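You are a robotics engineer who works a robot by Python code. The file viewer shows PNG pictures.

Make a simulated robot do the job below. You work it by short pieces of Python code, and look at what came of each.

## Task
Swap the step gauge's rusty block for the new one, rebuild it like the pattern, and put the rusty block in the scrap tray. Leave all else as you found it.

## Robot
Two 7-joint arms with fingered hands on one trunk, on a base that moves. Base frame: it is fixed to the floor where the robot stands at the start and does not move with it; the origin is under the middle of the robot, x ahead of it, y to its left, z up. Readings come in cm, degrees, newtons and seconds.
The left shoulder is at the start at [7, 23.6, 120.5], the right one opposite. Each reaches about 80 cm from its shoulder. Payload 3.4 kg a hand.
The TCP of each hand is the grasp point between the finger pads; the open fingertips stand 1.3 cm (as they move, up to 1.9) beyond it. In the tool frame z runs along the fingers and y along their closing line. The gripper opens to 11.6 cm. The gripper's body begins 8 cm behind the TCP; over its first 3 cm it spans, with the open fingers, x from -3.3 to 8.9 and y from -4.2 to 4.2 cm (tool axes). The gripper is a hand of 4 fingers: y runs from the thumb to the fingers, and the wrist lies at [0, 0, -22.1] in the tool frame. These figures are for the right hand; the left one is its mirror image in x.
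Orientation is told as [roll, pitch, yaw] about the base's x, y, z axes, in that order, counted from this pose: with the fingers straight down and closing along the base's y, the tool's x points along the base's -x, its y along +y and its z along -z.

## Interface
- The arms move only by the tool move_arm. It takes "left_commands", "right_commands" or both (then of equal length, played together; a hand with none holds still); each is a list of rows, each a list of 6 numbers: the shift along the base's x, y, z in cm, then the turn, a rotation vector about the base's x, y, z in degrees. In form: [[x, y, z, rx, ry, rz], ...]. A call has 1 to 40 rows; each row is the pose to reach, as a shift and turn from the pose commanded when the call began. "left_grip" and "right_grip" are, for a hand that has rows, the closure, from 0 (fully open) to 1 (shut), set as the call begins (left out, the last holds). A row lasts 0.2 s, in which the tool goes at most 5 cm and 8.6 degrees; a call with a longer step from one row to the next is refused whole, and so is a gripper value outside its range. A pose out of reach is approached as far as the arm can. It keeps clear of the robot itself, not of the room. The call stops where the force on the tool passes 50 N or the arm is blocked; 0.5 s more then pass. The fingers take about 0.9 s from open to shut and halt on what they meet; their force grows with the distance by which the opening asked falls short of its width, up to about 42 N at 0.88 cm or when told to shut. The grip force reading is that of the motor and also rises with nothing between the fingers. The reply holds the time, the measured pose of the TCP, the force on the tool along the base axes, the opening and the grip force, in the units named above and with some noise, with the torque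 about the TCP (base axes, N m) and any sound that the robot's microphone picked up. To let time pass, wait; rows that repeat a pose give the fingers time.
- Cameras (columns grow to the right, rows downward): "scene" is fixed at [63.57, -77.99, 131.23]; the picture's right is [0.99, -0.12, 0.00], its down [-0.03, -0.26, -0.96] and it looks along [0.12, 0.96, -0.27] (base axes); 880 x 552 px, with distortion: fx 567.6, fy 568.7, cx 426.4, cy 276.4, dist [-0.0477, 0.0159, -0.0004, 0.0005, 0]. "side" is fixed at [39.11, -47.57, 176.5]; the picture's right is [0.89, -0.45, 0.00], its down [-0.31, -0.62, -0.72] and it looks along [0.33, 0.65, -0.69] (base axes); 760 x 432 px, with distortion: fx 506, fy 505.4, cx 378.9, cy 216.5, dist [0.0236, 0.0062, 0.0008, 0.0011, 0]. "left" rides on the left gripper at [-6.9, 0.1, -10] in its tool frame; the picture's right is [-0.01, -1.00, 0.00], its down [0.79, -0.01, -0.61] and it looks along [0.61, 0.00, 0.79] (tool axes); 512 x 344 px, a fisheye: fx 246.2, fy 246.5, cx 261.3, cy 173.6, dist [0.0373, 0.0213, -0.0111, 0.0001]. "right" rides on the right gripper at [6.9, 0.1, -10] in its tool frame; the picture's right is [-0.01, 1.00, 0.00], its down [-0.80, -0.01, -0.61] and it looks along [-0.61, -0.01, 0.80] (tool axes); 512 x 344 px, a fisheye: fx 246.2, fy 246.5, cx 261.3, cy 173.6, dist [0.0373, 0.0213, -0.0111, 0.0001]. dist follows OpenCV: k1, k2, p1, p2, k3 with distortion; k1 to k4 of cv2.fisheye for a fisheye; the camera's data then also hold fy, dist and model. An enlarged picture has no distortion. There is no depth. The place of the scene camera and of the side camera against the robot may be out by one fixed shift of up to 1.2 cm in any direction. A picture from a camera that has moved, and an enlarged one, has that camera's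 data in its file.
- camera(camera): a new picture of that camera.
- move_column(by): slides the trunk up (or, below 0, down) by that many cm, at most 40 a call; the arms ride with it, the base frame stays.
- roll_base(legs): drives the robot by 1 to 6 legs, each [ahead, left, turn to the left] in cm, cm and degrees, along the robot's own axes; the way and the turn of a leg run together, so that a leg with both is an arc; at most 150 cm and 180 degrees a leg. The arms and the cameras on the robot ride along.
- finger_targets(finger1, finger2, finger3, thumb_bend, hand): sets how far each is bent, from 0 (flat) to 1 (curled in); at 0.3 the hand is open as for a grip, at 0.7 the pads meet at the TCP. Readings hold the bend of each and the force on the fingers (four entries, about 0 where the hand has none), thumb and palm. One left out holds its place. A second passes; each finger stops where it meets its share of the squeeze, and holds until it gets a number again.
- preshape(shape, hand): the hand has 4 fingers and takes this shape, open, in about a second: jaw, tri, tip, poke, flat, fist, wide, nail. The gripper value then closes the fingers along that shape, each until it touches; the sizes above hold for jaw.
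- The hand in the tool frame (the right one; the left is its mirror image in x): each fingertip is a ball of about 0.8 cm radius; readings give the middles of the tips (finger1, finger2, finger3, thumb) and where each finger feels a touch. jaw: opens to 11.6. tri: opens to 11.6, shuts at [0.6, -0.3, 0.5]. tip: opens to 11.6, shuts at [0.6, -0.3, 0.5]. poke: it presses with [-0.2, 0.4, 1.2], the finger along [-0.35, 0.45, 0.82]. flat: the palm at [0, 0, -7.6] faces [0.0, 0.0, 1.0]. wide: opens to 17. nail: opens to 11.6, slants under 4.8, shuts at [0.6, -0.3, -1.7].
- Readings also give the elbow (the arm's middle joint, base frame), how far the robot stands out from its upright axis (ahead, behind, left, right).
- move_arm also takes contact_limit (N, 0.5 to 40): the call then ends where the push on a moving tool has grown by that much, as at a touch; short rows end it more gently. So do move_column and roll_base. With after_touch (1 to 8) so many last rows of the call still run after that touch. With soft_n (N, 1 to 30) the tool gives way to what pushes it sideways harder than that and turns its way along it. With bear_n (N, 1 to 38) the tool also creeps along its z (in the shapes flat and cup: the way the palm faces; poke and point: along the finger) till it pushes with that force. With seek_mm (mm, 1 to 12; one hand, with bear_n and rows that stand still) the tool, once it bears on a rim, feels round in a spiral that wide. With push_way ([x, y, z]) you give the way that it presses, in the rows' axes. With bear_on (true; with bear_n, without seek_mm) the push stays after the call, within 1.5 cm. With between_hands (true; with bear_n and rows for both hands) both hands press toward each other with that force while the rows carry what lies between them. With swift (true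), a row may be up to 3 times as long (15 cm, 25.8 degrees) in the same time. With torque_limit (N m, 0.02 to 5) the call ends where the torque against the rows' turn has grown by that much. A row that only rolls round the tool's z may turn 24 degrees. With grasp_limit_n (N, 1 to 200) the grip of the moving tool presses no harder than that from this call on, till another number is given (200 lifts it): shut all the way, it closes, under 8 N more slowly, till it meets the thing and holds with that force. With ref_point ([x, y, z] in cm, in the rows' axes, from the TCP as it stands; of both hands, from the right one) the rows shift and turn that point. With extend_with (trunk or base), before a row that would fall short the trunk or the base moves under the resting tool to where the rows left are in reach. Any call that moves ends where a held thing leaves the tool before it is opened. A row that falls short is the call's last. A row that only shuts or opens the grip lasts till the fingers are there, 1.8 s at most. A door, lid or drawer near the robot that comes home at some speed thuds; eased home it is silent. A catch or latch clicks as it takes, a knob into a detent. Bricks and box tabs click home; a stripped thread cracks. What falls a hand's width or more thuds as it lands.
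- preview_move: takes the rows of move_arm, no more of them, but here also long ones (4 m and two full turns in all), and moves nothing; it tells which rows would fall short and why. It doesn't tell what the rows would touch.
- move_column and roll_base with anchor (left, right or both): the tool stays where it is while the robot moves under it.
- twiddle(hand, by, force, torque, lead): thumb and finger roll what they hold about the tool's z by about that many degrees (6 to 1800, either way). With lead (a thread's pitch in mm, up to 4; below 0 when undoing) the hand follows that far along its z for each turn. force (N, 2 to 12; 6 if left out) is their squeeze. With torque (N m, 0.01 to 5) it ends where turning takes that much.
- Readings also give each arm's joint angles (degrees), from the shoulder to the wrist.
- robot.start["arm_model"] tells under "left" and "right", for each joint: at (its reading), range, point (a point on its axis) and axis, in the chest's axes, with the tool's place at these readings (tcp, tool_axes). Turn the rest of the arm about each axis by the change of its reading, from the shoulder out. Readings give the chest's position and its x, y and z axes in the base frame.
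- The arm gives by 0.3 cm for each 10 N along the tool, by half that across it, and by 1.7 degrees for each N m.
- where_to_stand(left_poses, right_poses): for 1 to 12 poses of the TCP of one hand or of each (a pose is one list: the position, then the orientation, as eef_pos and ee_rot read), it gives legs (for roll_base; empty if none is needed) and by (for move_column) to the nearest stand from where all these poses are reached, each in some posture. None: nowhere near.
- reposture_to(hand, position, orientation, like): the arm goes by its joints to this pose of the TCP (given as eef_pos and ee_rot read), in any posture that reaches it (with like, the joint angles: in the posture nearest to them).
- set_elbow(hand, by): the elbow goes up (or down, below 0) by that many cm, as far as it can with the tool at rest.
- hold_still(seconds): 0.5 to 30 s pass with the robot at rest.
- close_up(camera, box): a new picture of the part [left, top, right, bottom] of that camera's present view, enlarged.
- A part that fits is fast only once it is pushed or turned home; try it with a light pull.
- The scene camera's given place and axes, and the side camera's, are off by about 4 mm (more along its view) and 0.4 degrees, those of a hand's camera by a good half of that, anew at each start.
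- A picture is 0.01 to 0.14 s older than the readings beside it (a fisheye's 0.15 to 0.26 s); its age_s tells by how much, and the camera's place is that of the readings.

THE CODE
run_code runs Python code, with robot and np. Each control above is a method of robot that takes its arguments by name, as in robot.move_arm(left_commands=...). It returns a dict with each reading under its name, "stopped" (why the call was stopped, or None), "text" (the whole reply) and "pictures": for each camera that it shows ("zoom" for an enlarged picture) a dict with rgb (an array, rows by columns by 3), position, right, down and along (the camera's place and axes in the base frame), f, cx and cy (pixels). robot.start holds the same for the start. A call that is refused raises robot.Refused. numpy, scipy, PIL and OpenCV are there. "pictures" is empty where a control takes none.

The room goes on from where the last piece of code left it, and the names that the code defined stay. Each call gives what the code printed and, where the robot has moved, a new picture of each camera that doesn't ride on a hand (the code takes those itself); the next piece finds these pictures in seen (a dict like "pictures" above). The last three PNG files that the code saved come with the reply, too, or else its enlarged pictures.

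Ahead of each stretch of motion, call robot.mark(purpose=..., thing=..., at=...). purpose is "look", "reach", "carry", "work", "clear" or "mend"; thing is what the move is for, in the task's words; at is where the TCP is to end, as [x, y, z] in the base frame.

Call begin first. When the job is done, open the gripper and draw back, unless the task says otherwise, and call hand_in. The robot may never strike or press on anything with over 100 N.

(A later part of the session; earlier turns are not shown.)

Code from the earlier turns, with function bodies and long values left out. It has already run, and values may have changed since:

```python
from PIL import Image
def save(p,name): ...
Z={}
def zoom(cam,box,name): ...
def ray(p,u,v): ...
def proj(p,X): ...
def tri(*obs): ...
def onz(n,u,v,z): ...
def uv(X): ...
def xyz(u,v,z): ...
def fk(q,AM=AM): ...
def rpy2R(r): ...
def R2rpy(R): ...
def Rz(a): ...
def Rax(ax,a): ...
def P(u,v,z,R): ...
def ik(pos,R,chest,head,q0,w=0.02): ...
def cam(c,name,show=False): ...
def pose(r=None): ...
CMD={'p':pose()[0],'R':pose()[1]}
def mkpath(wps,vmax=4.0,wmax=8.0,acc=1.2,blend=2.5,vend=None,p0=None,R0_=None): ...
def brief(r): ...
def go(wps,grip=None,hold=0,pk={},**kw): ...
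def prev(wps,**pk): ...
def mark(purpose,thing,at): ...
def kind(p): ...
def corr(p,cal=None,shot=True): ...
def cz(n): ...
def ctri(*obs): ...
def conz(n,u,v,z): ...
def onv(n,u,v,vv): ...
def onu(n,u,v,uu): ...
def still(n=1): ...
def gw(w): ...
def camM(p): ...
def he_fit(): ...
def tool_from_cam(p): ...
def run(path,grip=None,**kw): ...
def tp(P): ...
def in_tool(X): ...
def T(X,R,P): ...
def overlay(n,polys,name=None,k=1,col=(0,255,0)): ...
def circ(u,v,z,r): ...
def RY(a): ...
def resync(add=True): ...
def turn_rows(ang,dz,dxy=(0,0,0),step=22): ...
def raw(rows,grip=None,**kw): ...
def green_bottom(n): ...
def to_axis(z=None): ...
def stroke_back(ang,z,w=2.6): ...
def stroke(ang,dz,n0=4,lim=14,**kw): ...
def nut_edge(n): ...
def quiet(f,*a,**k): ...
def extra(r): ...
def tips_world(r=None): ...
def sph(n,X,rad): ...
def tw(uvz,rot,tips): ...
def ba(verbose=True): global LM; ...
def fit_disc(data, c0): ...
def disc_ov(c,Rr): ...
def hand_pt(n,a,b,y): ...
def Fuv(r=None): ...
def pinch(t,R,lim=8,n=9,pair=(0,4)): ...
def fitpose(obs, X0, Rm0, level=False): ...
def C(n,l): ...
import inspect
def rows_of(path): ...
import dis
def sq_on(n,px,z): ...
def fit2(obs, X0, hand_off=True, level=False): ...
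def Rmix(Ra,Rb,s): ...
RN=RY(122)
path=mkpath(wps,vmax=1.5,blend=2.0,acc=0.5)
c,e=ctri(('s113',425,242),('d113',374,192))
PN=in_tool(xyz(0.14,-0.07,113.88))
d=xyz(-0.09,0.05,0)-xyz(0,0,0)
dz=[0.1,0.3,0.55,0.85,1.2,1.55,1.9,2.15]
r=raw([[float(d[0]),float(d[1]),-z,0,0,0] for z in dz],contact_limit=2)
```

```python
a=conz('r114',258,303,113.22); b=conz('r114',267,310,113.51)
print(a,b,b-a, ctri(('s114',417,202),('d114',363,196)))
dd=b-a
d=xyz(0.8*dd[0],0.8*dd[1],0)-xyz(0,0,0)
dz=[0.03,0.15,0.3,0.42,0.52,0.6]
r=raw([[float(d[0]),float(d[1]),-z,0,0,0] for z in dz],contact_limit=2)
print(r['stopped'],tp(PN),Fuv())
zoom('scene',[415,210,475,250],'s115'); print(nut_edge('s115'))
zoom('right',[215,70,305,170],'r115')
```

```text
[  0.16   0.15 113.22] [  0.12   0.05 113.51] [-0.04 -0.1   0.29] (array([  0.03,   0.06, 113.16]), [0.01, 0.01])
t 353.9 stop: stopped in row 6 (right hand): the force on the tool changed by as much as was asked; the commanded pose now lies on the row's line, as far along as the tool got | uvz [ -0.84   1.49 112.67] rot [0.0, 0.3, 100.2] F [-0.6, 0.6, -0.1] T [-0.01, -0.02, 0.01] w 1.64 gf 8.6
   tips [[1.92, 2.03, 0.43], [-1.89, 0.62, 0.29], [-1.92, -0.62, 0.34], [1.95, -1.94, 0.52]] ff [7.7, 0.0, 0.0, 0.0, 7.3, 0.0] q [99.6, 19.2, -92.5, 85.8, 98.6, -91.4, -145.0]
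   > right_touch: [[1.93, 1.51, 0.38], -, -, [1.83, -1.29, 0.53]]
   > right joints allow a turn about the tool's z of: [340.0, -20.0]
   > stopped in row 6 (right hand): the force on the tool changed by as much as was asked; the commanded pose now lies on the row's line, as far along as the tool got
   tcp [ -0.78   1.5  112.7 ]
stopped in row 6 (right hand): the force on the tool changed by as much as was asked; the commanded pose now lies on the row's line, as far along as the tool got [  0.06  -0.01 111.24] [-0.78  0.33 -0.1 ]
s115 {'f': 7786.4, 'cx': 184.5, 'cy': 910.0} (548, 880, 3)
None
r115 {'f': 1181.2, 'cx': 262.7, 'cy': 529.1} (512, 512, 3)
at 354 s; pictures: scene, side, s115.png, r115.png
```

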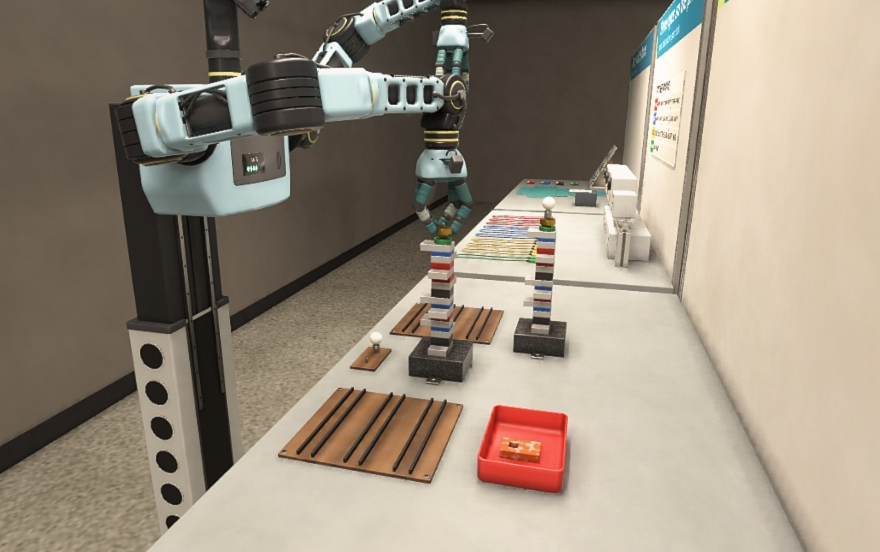

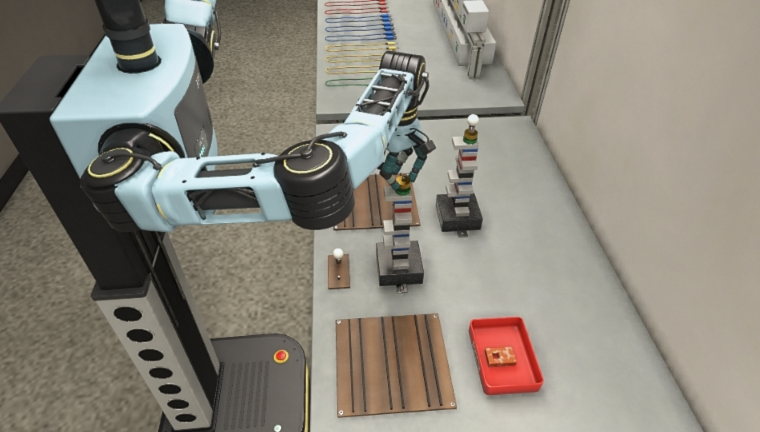

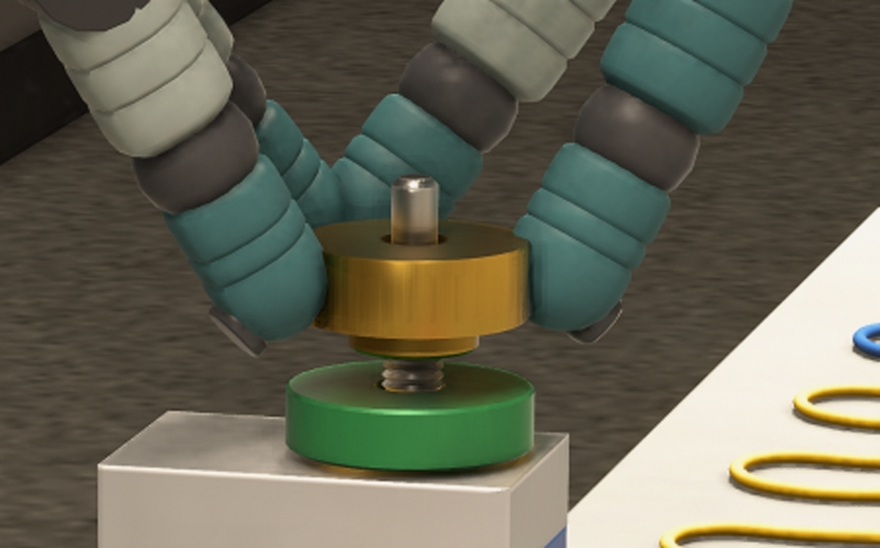

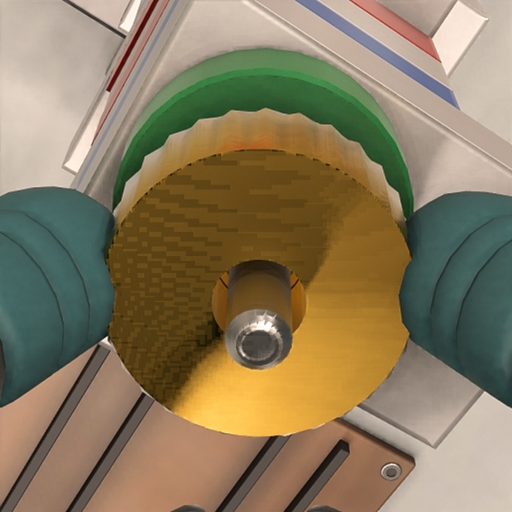

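```python
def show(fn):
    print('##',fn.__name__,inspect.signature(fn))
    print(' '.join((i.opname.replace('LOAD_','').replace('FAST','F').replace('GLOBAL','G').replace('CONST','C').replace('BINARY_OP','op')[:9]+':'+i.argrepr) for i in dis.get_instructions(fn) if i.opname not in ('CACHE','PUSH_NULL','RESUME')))
for fn in (stroke,stroke_back,turn_rows,nut_edge,raw): show(fn)
print([k for k in Z.keys()][:60])
```

```text
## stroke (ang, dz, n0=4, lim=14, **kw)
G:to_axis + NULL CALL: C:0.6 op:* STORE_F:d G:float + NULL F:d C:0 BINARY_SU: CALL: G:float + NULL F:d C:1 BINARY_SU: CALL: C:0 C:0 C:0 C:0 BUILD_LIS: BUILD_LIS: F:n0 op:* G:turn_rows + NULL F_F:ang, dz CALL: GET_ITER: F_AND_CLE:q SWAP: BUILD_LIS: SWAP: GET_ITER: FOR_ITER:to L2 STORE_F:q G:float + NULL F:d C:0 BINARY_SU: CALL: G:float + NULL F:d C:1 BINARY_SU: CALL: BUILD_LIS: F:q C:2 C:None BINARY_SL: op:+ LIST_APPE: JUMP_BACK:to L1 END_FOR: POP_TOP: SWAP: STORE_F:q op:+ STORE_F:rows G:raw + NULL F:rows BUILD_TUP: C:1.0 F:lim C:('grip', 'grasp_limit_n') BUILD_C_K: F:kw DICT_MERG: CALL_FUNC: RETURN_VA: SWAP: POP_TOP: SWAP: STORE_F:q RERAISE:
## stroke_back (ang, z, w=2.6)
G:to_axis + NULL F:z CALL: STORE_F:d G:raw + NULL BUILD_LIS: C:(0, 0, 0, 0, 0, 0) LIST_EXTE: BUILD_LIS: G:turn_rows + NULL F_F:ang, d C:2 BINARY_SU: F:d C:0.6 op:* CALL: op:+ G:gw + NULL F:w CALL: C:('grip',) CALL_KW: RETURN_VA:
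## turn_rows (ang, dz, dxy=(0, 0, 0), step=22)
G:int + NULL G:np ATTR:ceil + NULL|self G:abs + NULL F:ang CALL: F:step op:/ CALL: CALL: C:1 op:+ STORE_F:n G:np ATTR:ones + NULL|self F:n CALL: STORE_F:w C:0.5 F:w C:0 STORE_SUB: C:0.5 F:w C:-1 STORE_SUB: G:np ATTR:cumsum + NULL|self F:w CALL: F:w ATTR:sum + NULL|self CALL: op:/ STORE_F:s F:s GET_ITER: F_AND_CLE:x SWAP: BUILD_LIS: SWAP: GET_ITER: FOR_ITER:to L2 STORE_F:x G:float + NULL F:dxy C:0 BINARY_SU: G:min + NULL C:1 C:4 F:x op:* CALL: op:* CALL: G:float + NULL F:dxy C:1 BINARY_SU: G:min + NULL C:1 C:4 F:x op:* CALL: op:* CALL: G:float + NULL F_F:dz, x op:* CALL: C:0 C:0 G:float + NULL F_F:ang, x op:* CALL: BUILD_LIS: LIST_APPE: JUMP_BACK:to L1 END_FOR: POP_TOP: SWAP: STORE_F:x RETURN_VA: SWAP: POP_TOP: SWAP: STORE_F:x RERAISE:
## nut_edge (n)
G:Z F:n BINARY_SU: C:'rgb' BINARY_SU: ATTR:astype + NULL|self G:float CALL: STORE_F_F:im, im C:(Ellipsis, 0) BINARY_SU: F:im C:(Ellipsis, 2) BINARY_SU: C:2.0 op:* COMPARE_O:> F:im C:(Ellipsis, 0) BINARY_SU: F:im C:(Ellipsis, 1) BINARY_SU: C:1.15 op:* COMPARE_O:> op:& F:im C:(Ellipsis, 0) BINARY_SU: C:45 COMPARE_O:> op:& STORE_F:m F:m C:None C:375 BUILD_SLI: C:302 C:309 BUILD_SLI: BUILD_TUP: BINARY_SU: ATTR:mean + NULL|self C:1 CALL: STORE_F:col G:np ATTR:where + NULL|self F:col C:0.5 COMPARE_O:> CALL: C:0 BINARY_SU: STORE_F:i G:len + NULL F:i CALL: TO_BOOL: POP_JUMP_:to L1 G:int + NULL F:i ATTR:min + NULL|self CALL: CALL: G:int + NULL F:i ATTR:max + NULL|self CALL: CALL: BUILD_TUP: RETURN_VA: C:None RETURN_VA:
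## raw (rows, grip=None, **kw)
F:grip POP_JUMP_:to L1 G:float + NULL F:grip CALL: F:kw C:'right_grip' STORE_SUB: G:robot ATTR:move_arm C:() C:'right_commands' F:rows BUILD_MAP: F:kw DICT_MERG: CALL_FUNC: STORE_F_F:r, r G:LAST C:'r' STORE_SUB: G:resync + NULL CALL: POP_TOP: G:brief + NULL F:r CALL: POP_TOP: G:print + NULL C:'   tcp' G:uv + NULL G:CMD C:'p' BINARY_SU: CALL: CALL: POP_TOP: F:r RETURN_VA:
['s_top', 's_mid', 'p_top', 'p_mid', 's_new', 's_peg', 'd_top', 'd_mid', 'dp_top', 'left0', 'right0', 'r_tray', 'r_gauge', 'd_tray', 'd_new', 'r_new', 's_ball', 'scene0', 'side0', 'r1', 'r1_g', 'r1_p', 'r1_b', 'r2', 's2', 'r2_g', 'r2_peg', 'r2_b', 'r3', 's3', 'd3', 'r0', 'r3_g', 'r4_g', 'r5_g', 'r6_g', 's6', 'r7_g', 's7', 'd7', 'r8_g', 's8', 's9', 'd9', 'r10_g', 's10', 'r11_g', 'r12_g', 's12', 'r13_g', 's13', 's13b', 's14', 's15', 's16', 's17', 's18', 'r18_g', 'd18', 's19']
at 354 s; pictures: none, as the robot has not moved
```

```python
show(to_axis)
print(to_axis(112.7), uv(CMD['p']+to_axis(112.7)))
d=to_axis(112.72)
mark('work','brass nut',CMD['p']+d)
rows=[[0]*6]*2+[[float(x) for x in d*s]+[0,0,0] for s in (0.3,0.7,1.0)]
r=raw(rows,grip=gw(3.8))
zoom('scene',[415,210,475,250],'s116'); print(nut_edge('s116'))
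zoom('right',[185,65,335,235],'r116')
```

```text
## to_axis (z=None)
G:xyz + NULL C:0 C:0 F:z POP_JUMP_:to L1 G:CMD C:'p' BINARY_SU: C:2 BINARY_SU: JUMP_FORW:to L2 F:z CALL: G:CMD C:'p' BINARY_SU: op:- STORE_F_F:d, d RETURN_VA:
[ 0.16  -1.688  0.001] [  0.    0.  112.7]
t 356.0 stop: None | uvz [  0.15   0.09 112.84] rot [0.0, 0.2, 100.2] F [-0.1, -0.2, -0.2] T [0.01, 0.0, -0.01] w 3.75 gf 0.0
   tips [[1.89, 2.69, 0.52], [-1.92, 2.71, 0.53], [-1.82, -2.71, 0.55], [1.92, -2.69, 0.48]] ff [0.0, 0.0, 0.1, 0.0, 0.0, 0.0] q [99.4, 21.0, -92.3, 85.3, 98.3, -91.8, -147.2]
   > right joints allow a turn about the tool's z of: [340.0, -20.0]
   tcp [  0.07   0.1  112.8 ]
s116 {'f': 7786.4, 'cx': 184.5, 'cy': 910.0} (548, 880, 3)
(233, 259)
r116 {'f': 689.1, 'cx': 260.0, 'cy': 331.6} (512, 512, 3)
at 356 s; pictures: scene, side, s116.png, r116.png
```

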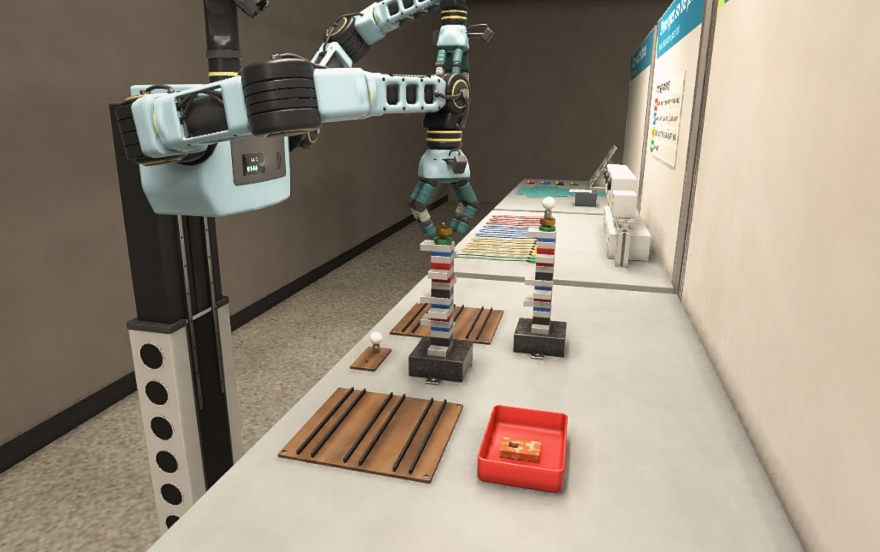

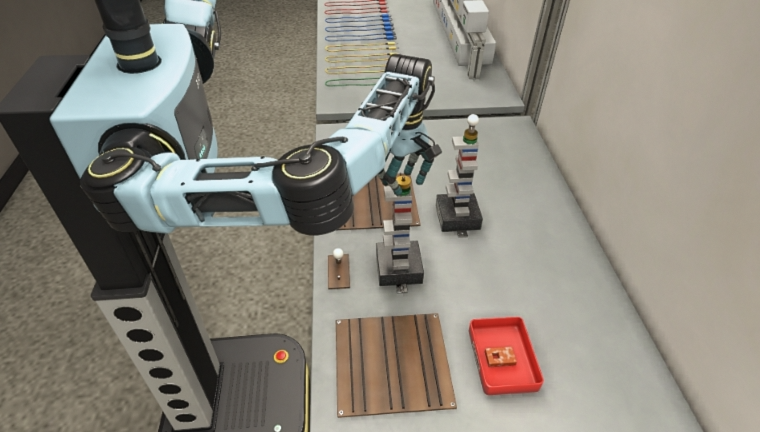

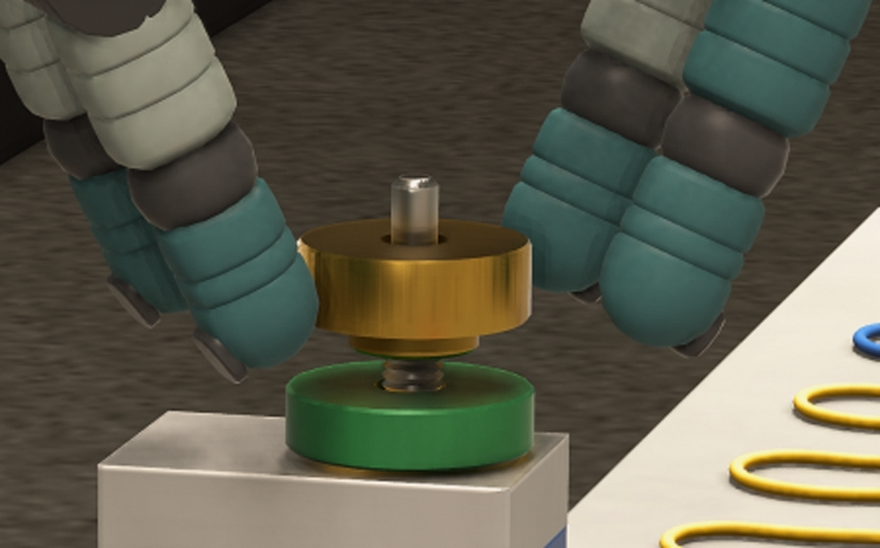

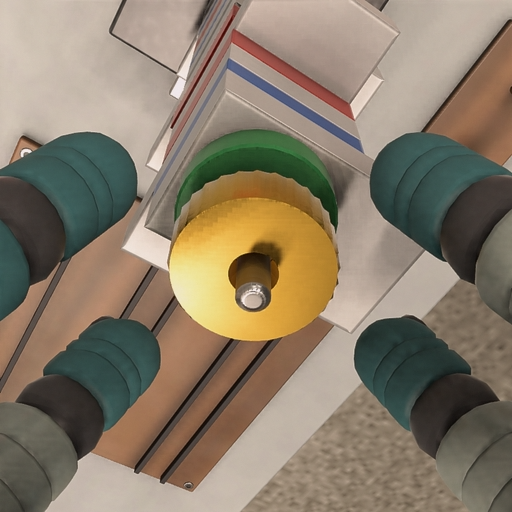

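```python
n=conz('r116',254,270,112.75); print(n,in_tool(xyz(*n)))
def stroke2(ang,dz,z,n0=4,lim=14,k=0.6,**kw):
    d=to_axis(z); d[:2]*=k
    rows=[[float(d[0]),float(d[1]),float(d[2]),0,0,0]]*n0+[[float(d[0]),float(d[1]),float(d[2])+q[2]]+q[3:] for q in turn_rows(ang,dz)]
    return raw(rows,grip=1.0,grasp_limit_n=lim,**kw)
r=stroke2(-320,-0.16,112.68,n0=6,torque_limit=0.25)
print(r['stopped'],Fuv())
zoom('scene',[415,210,475,250],'s117'); print(nut_edge('s117'))
zoom('right',[185,65,335,235],'r117')
```

```text
[  0.27  -0.23 112.75] [0.386 0.009 0.054]
t 361.0 stop: None | uvz [ -0.08  -0.26 112.35] rot [0.5, 0.1, 139.9] F [0.2, -2.9, 0.1] T [0.02, -0.01, 0.02] w 0.29 gf 13.8
   tips [[1.88, 0.67, 0.31], [-1.96, 0.81, 0.49], [-1.93, -0.46, 0.38], [2.06, -0.63, 0.15]] ff [13.4, 0.0, 0.1, 0.0, 0.0, 0.1] q [114.6, 18.0, -112.8, 85.8, 114.6, -78.6, 169.2]
   > right_touch: [[1.61, 0.22, 0.26], -, -, -]
   > right joints allow a turn about the tool's z of: [20.0, -340.0]
   tcp [ -0.09  -0.23 112.38]
None [ 1.28 -2.61  0.1 ]
s117 {'f': 7786.4, 'cx': 184.5, 'cy': 910.0} (548, 880, 3)
None
r117 {'f': 689.1, 'cx': 260.0, 'cy': 331.6} (512, 512, 3)
at 361 s; pictures: scene, side, s117.png, r117.png
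```

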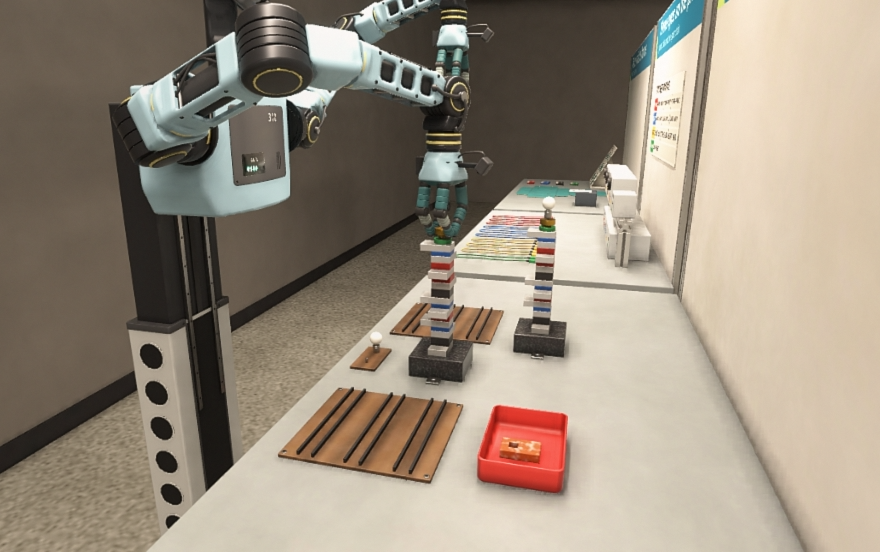

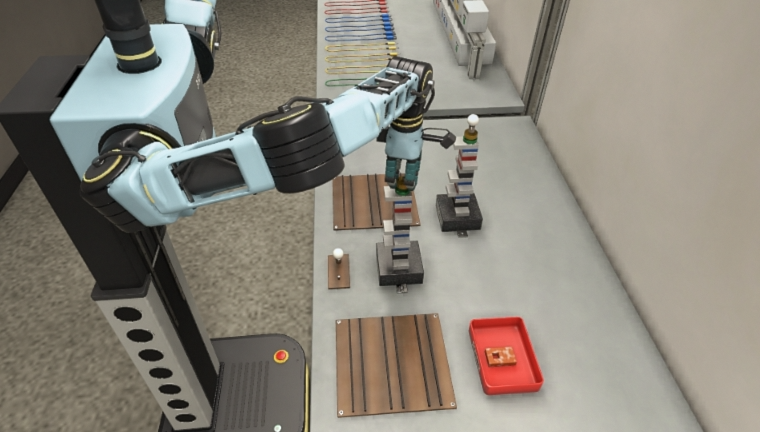

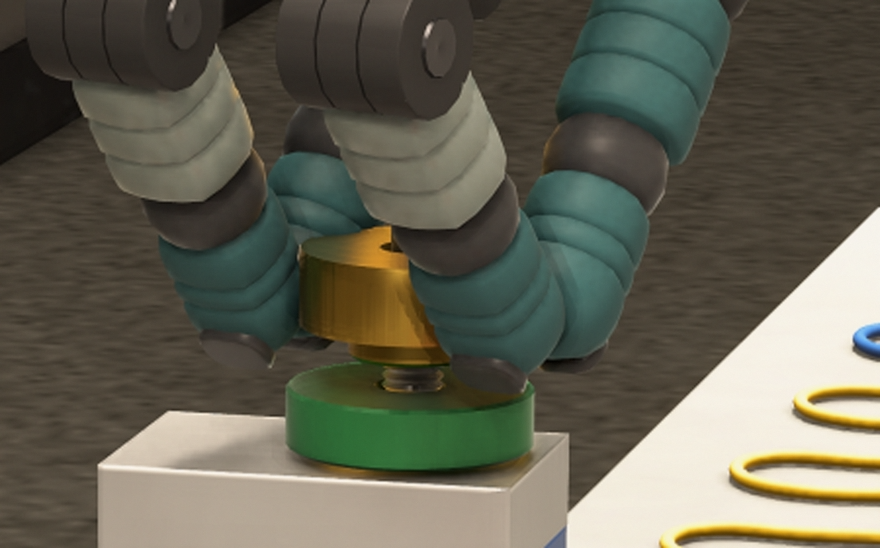

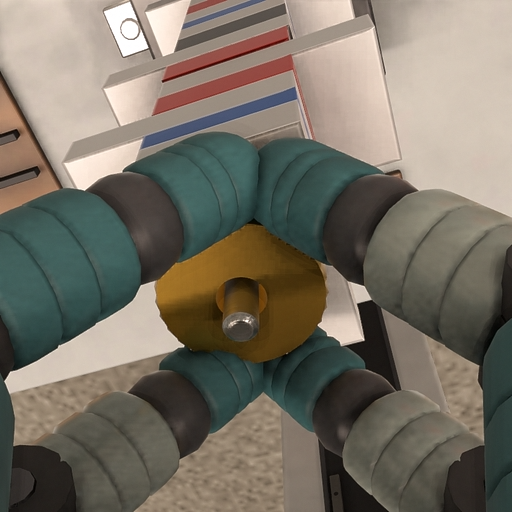

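```python
r=stroke_back(320,112.58)
zoom('scene',[415,210,475,250],'s118'); print(nut_edge('s118'))
zoom('right',[185,65,335,235],'r118')
```

```text
t 365.7 stop: None | uvz [  0.04   0.04 112.68] rot [0.1, 0.0, 100.1] F [-0.5, 0.4, -0.6] T [0.02, -0.01, -0.01] w 2.68 gf 0.2
   tips [[1.86, 2.14, 0.5], [-1.88, 2.06, 0.51], [-1.91, -2.12, 0.43], [1.91, -2.11, 0.42]] ff [0.1, 0.0, 0.1, 0.0, 0.1, 0.0] q [99.1, 21.1, -92.1, 85.4, 98.3, -92.1, -147.3]
   > right joints allow a turn about the tool's z of: [340.0, -20.0]
   tcp [  0.     0.07 112.71]
s118 {'f': 7786.4, 'cx': 184.5, 'cy': 910.0} (548, 880, 3)
None
r118 {'f': 689.1, 'cx': 260.0, 'cy': 331.6} (512, 512, 3)
at 366 s; pictures: scene, side, s118.png, r118.png
```

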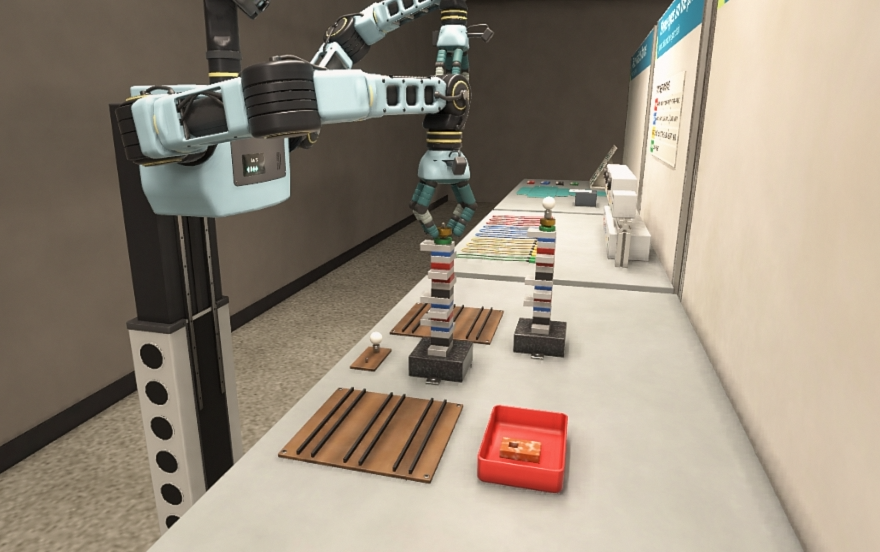

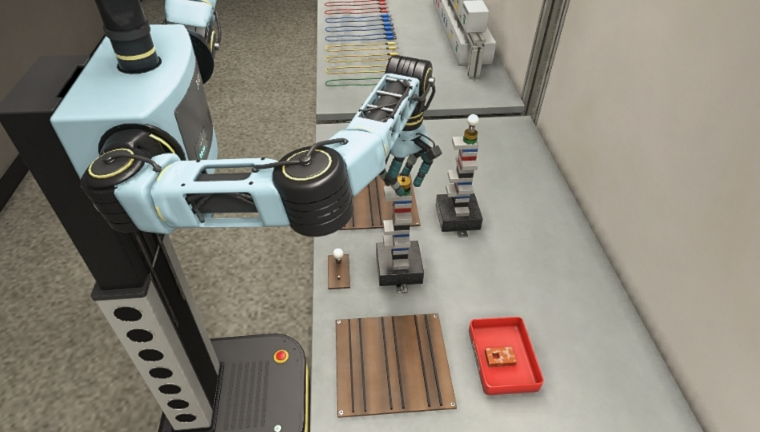

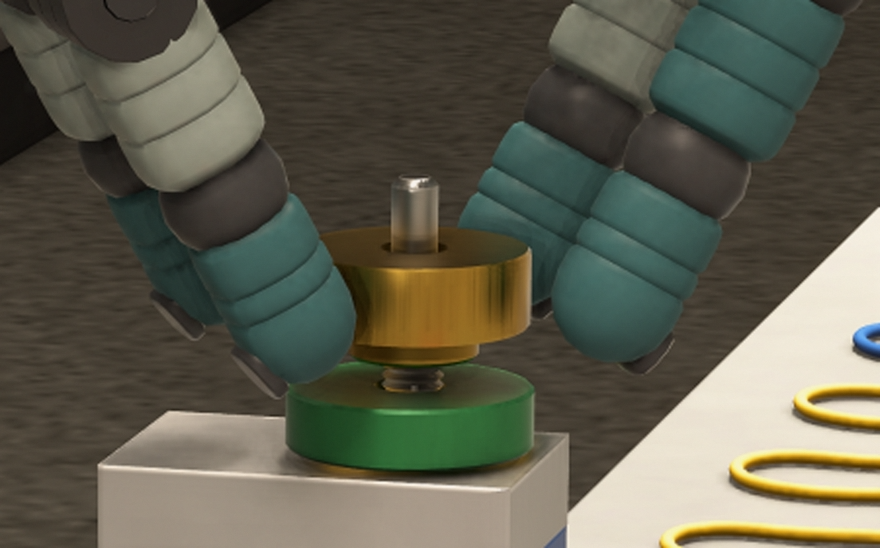

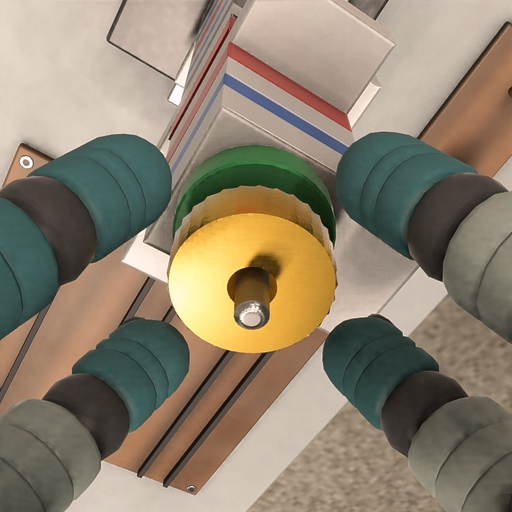

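```python
AX=[0.08,-0.05]
def to_axis(z=None): return xyz(AX[0],AX[1],CMD['p'][2] if z is None else z)-CMD['p']
r=stroke2(-320,-0.09,112.6,n0=4,torque_limit=0.25)
print(r['stopped'],Fuv())
if r['stopped'] is None:
    r=stroke_back(320,112.42)
    zoom('scene',[415,210,475,250],'s119')
    r=stroke2(-320,-0.09,112.52,n0=4,torque_limit=0.25)
    print(r['stopped'],Fuv())
    if r['stopped'] is None:
        r=stroke_back(320,112.36)
zoom('scene',[415,210,475,250],'s120')
```

```text
t 370.3 stop: None | uvz [  0.04  -0.18 112.23] rot [0.2, 0.1, 139.9] F [-0.8, -4.5, -0.2] T [-0.06, 0.0, -0.01] w 0.25 gf 13.5
   tips [[1.88, 0.25, 0.29], [-1.9, 0.1, 0.2], [-1.84, -0.6, 0.22], [2.01, -0.45, 0.2]] ff [26.9, 18.9, 19.6, 0.0, 13.7, 0.1] q [114.1, 18.2, -112.3, 85.9, 114.1, -78.6, 169.3]
   > right_touch: [[1.41, 0.06, 0.28], [-1.4, 0.12, 0.2], [-1.39, -0.52, 0.19], [1.5, -0.31, 0.2]]
   > right joints allow a turn about the tool's z of: [20.0, -340.0]
   tcp [  0.05  -0.18 112.25]
None [ 0.95 -4.47 -0.2 ]
t 375.8 stop: None | uvz [  0.1    0.19 112.65] rot [0.4, 0.3, 100.3] F [0.1, -1.4, 0.0] T [0.02, 0.01, 0.0] w 2.64 gf 0.1
   tips [[1.92, 2.07, 0.49], [-1.85, 2.08, 0.44], [-1.92, -2.09, 0.39], [1.89, -2.08, 0.52]] ff [0.1, 0.0, 0.0, 0.1, 0.0, 0.1] q [97.8, 20.8, -90.9, 85.1, 96.9, -92.8, -147.3]
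   > right joints allow a turn about the tool's z of: [340.0, -20.0]
   tcp [  0.07   0.2  112.6 ]
s119 {'f': 7786.4, 'cx': 184.5, 'cy': 910.0} (548, 880, 3)
t 380.5 stop: None | uvz [ -0.03  -0.14 112.35] rot [0.2, 0.1, 140.0] F [-2.0, 0.1, -0.5] T [-0.05, 0.03, 0.03] w 0.27 gf 10.5
   tips [[1.86, 0.4, 0.25], [-1.89, 0.12, 0.17], [-1.84, -0.58, 0.29], [1.98, -0.47, 0.13]] ff [20.3, 17.4, 17.5, 0.0, 12.6, 0.1] q [113.0, 18.7, -110.9, 85.8, 112.8, -79.5, 169.5]
   > right_touch: [[1.4, 0.21, 0.27], [-1.4, -0.02, 0.16], [-1.38, -0.38, 0.27], [1.53, -0.33, 0.19]]
   > right joints allow a turn about the tool's z of: [20.0, -340.0]
   tcp [ -0.03  -0.16 112.26]
None [-1.89 -0.66 -0.5 ]
t 385.2 stop: None | uvz [ -0.02   0.08 112.43] rot [0.0, 0.4, 100.1] F [0.1, -0.2, -0.4] T [0.0, -0.01, -0.01] w 2.69 gf 0.1
   tips [[1.88, 2.17, 0.43], [-1.98, 2.13, 0.44], [-1.96, -2.16, 0.44], [1.89, -2.09, 0.49]] ff [0.1, 0.0, 0.0, 0.1, 0.0, 0.1] q [97.3, 21.1, -90.5, 85.7, 96.3, -92.7, -146.9]
   > right joints allow a turn about the tool's z of: [340.0, -20.0]
   tcp [ -0.05   0.12 112.47]
s120 {'f': 7786.4, 'cx': 184.5, 'cy': 910.0} (548, 880, 3)
at 385 s; pictures: scene, side, s119.png, s120.png
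```

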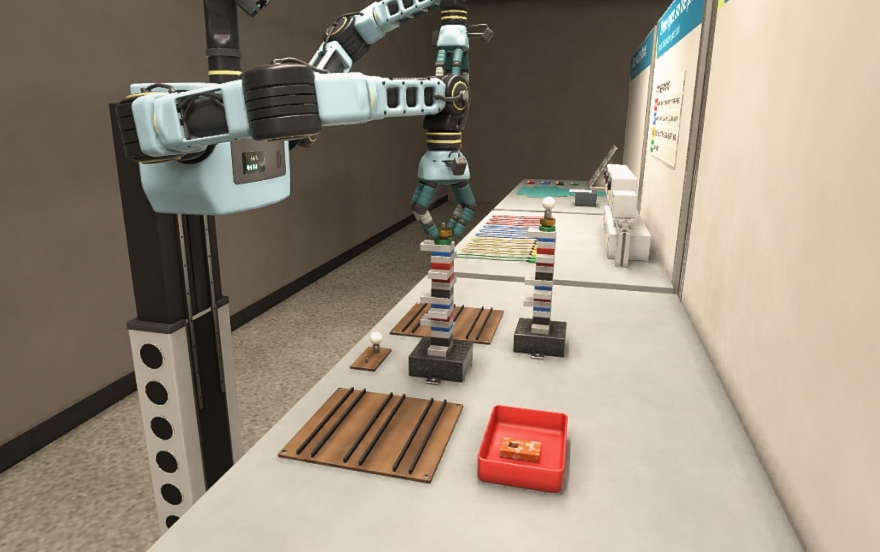

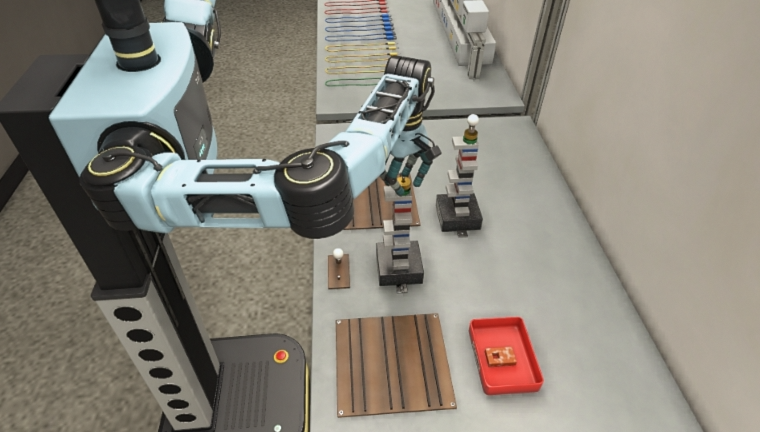

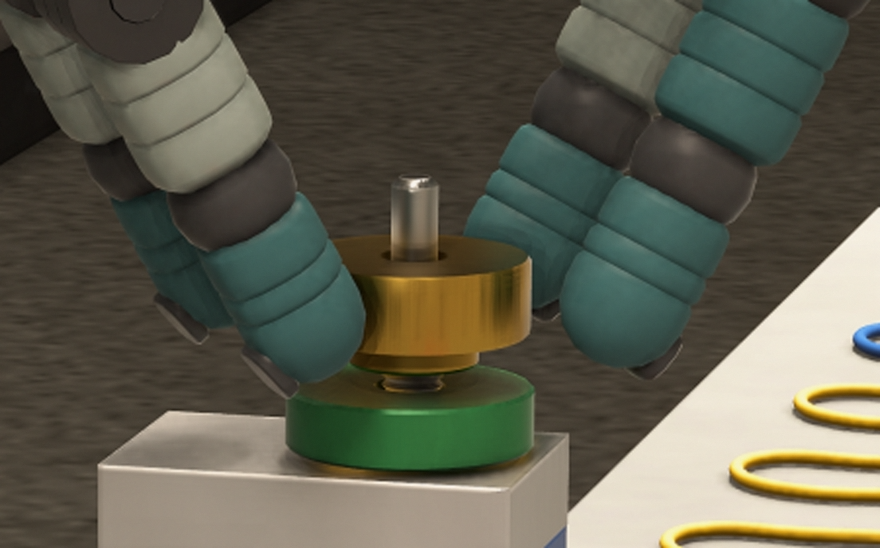

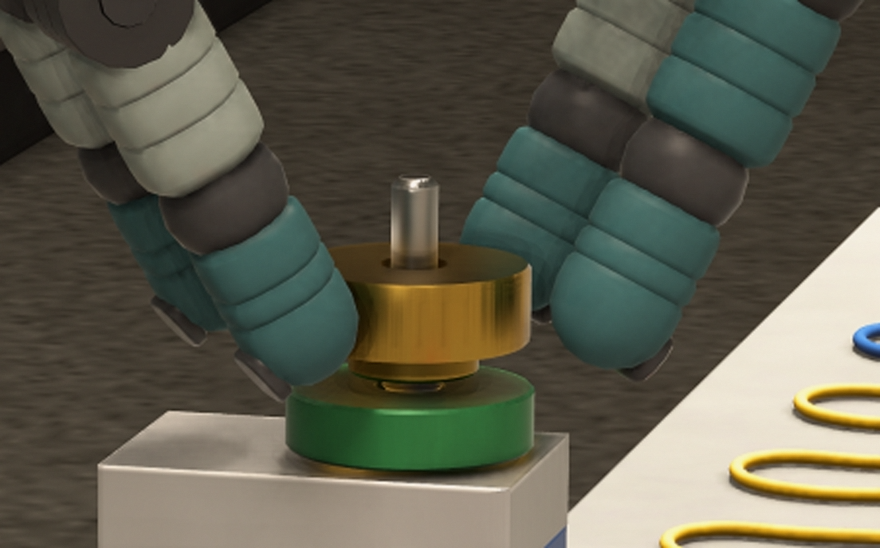

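```python
r=stroke2(-320,0.0,112.45,n0=4,torque_limit=0.2)
print(r['stopped'],Fuv())
if r['stopped'] is None:
    r=stroke_back(320,112.28)
zoom('scene',[415,210,475,250],'s121')
Image.fromarray(Z['s_top']['rgb']).save('orig_top.png')
```

```text
t 389.8 stop: None | uvz [ -0.1   -0.02 112.42] rot [0.2, 0.1, 140.0] F [-3.0, 3.6, -0.8] T [-0.09, -0.08, 0.06] w 0.0 gf 14.4
   tips [[1.89, 0.6, 0.45], [-1.9, 0.27, 0.1], [-1.9, -0.47, 0.06], [2.01, -0.42, 0.35]] ff [19.9, 13.5, 15.3, 0.2, 20.2, 0.0] q [113.2, 18.9, -111.0, 86.0, 112.9, -79.3, 169.5]
   > right_touch: [[1.6, 0.46, 0.4], [-1.42, 0.18, 0.18], [-1.37, -0.21, 0.11], [1.65, -0.11, 0.42]]
   > right joints allow a turn about the tool's z of: [20.0, -340.0]
   tcp [ -0.01  -0.07 112.36]
None [-4.13  2.21 -0.8 ]
t 395.3 stop: None | uvz [  0.15  -0.05 112.43] rot [0.3, 0.2, 99.9] F [1.1, 0.4, 0.2] T [-0.03, 0.0, -0.01] w 2.65 gf 0.0
   tips [[1.89, 2.07, 0.37], [-1.93, 2.13, 0.52], [-1.93, -2.13, 0.48], [1.85, -2.18, 0.51]] ff [0.0, 0.0, 0.0, 0.0, 0.1, 0.0] q [97.8, 21.1, -90.9, 85.0, 96.9, -92.7, -147.3]
   > right joints allow a turn about the tool's z of: [340.0, -20.0]
   tcp [  0.19  -0.06 112.45]
s121 {'f': 7786.4, 'cx': 184.5, 'cy': 910.0} (548, 880, 3)
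at 395 s; pictures: scene, side, s121.png, orig_top.png
```

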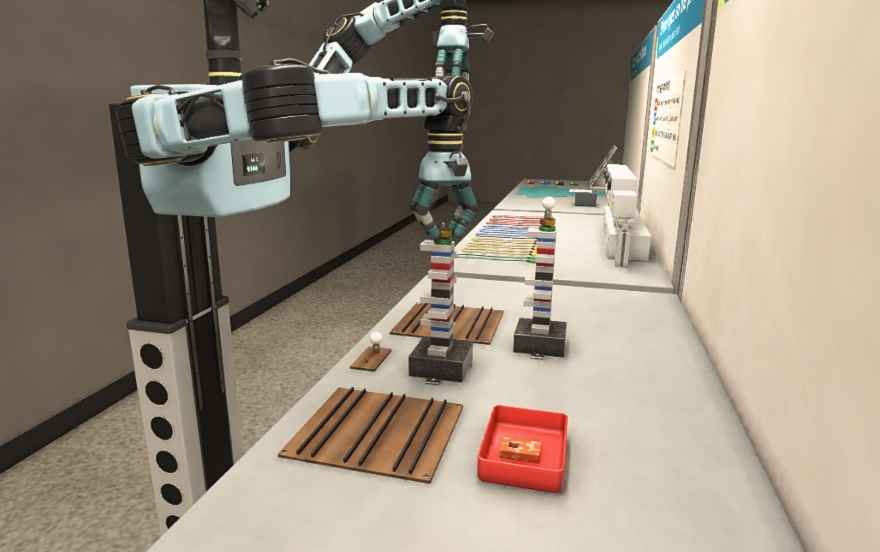

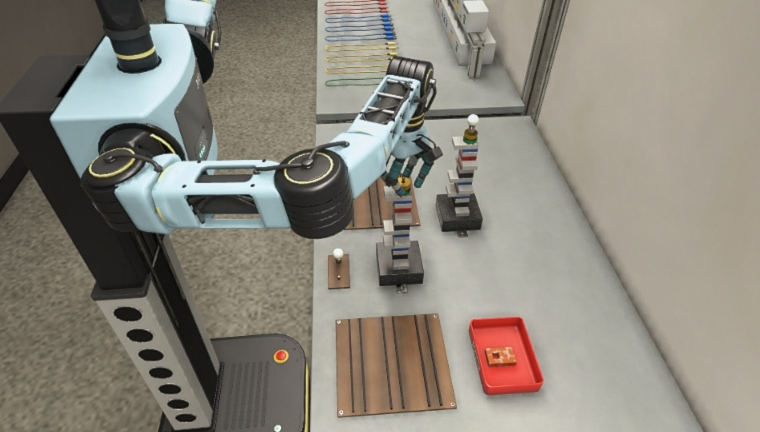

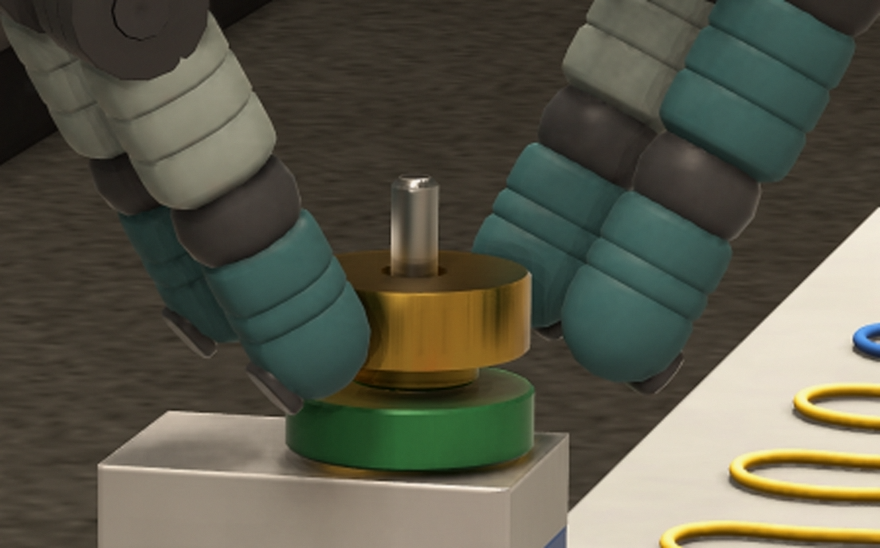

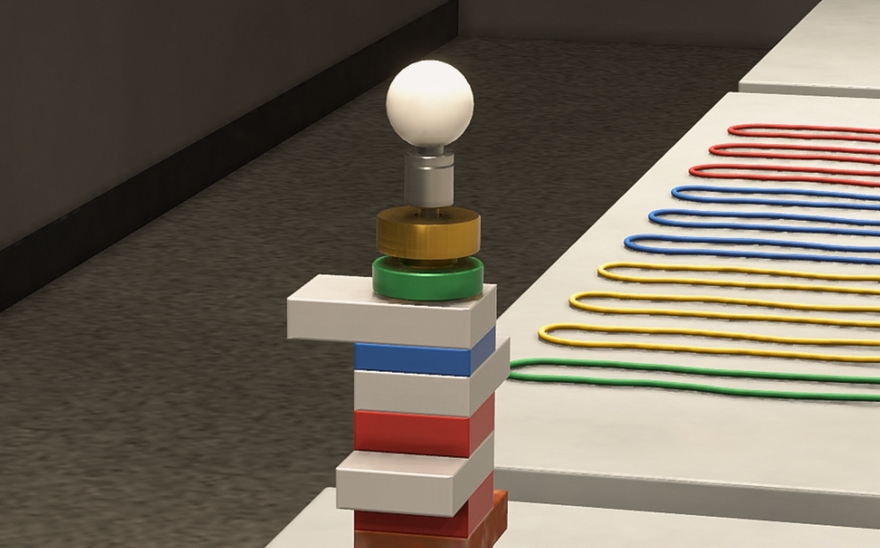

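```python
d=to_axis(112.32); d[:2]*=0.6
angs=[10,30,50,70,90,105,118]+list(range(128,309,9))
rows=[[float(d[0]),float(d[1]),float(d[2]),0,0,0]]*5+[[float(d[0]),float(d[1]),float(d[2]),0,0,-float(a)] for a in angs]
print(len(rows))
r=raw(rows,grip=1.0,grasp_limit_n=14,torque_limit=0.25)
print(r['text'])
zoom('scene',[415,210,475,250],'s122')
zoom('right',[185,65,335,235],'r122')
```

```text
33
t 402.6 stop: None | uvz [  0.04  -0.14 112.21] rot [0.1, 0.0, 152.2] F [-4.8, 0.4, 1.0] T [0.01, 0.01, 0.21] w 0.01 gf 13.5
   tips [[1.94, 0.58, 0.39], [-1.96, 0.35, 0.39], [-1.95, -0.22, 0.37], [2.08, -0.08, 0.28]] ff [35.5, 0.0, 41.3, 0.1, 0.0, 0.0] q [111.9, 18.7, -109.6, 85.2, 111.8, -80.4, 157.4]
   > right_touch: [[1.53, 0.52, 0.35], -, [-1.52, -0.12, 0.33], -]
   > right joints allow a turn about the tool's z of: [30.0, -330.0]
   tcp [  0.02  -0.01 112.22]
t: 402.6
left_eef_pos: [86.59, 60.13, 138.08]
left_ee_rot: [-0.1, 0.1, -21.3]
left_force: [0.1, 0.2, -0.3]
left_wrist_torque: [0.01, -0.03, -0.02]
left_grip_width: 11.59
left_finger_force: 0.0
left_shape: jaw
left_bend: [0.3, 0.3, 0.3, 0.3]
left_finger forces: [0.0, 0.0, 0.1, 0.0, 0.0, 0.0]
left_fingertips: [[-1.85, 6.53, 0.52], [1.88, 6.67, 0.45], [1.88, -6.6, 0.59], [-1.87, -6.54, 0.53]]
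left_joint angles: [-11.2, 137.8, 29.1, 79.5, 135.7, -106.4, 104.0]
left_elbow: [61.95, 75.14, 149.48]
right_eef_pos: [78.5, 19.46, 112.21]
right_ee_rot: [0.1, 0.0, 152.2]
right_force: [-4.8, 0.4, 1.0]
right_wrist_torque: [0.01, 0.01, 0.21]
right_grip_width: 0.01
right_finger_force: 13.5
right_shape: tip
right_bend: [0.71, 0.72, 0.73, 0.7]
right_finger forces: [35.5, 0.0, 41.3, 0.1, 0.0, 0.0]
right_fingertips: [[1.94, 0.58, 0.39], [-1.96, 0.35, 0.39], [-1.95, -0.22, 0.37], [2.08, -0.08, 0.28]]
right_touch: [[1.53, 0.52, 0.35], -, [-1.52, -0.12, 0.33], -]
right_joint angles: [111.9, 18.7, -109.6, 85.2, 111.8, -80.4, 157.4]
right_elbow: [53.21, 2.7, 138.79]
right joints allow a turn about the tool's z of: [30.0, -330.0]
trunk travel left (down, up): [-80.2, 13.8]
robot x, y, heading: [34.24, 41.67, -21.4]
stands out: [58.9, 26.3, 48.4, 36.9]
chest position: [34.58, 42.08, 129.54]
chest axes: [[0.9309, -0.3653, -0.0017], [0.3653, 0.9309, -0.0006], [0.0019, 0.0, 1.0]]
s122 {'f': 7786.4, 'cx': 184.5, 'cy': 910.0} (548, 880, 3)
r122 {'f': 689.1, 'cx': 260.0, 'cy': 331.6} (512, 512, 3)
at 403 s; pictures: scene, side, s122.png, r122.png
```

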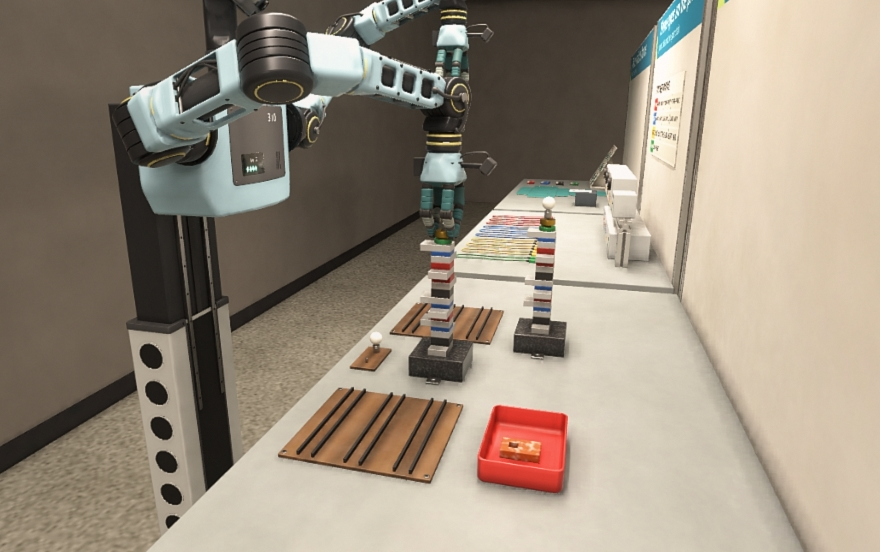

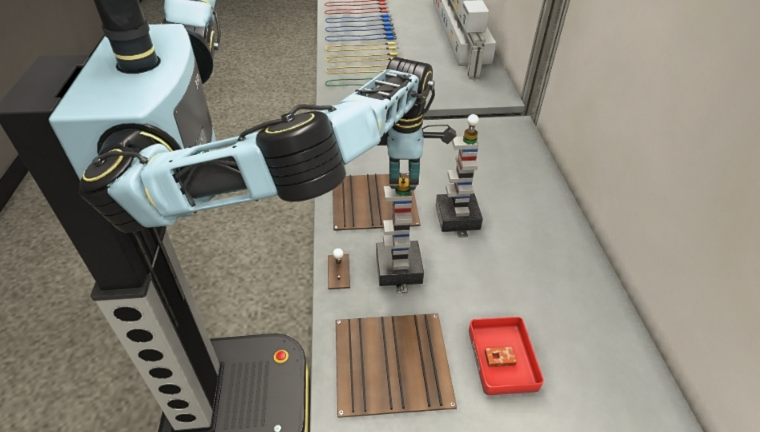

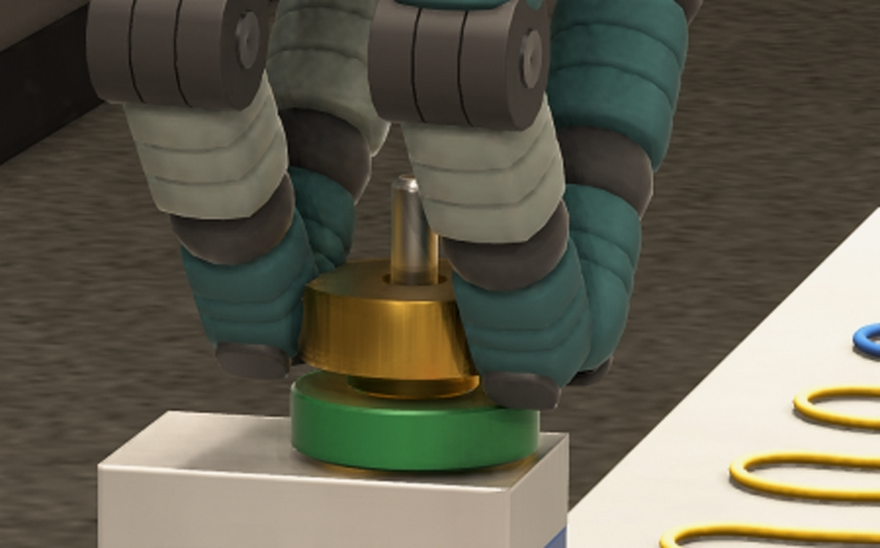

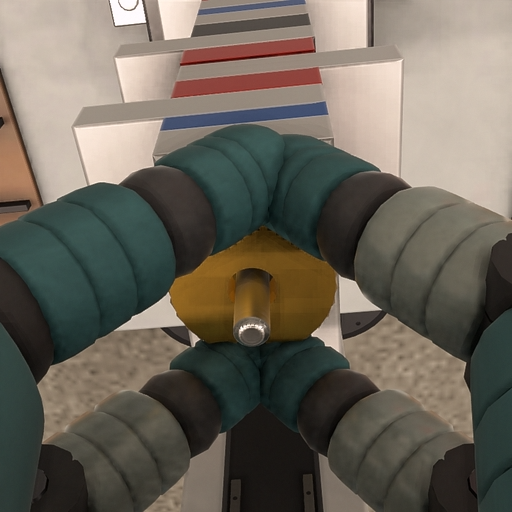

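```python
names=[k for k,v in Z.items() if k.startswith('s') and abs(v['f']-7786.4)<1 and abs(v['cy']-910)<1 and abs(v['cx']-184.5)<1]
print([(k,nut_edge(k)) for k in names])
def crop(k): return Z[k]['rgb'][150:500,260:570]
ks=[names[0],names[1],'s122']
Image.fromarray(np.hstack([crop(k) for k in ks]).astype(np.uint8)).save('cmp.png'); print(ks)
```

```text
[('s9', (271, 359)), ('s12', (302, 359)), ('s13', (288, 351)), ('s14', (274, 350)), ('s15', (298, 344)), ('s16', (265, 342)), ('s17', (249, 334)), ('s18', (232, 320)), ('s19', (243, 321)), ('s20', None), ('s110b', None), ('s114', None), ('s115', None), ('s116', (233, 259)), ('s117', None), ('s118', None), ('s119', None), ('s120', None), ('s121', None), ('s122', (324, 362))]
['s9', 's12', 's122']
at 403 s; pictures: cmp.png
```

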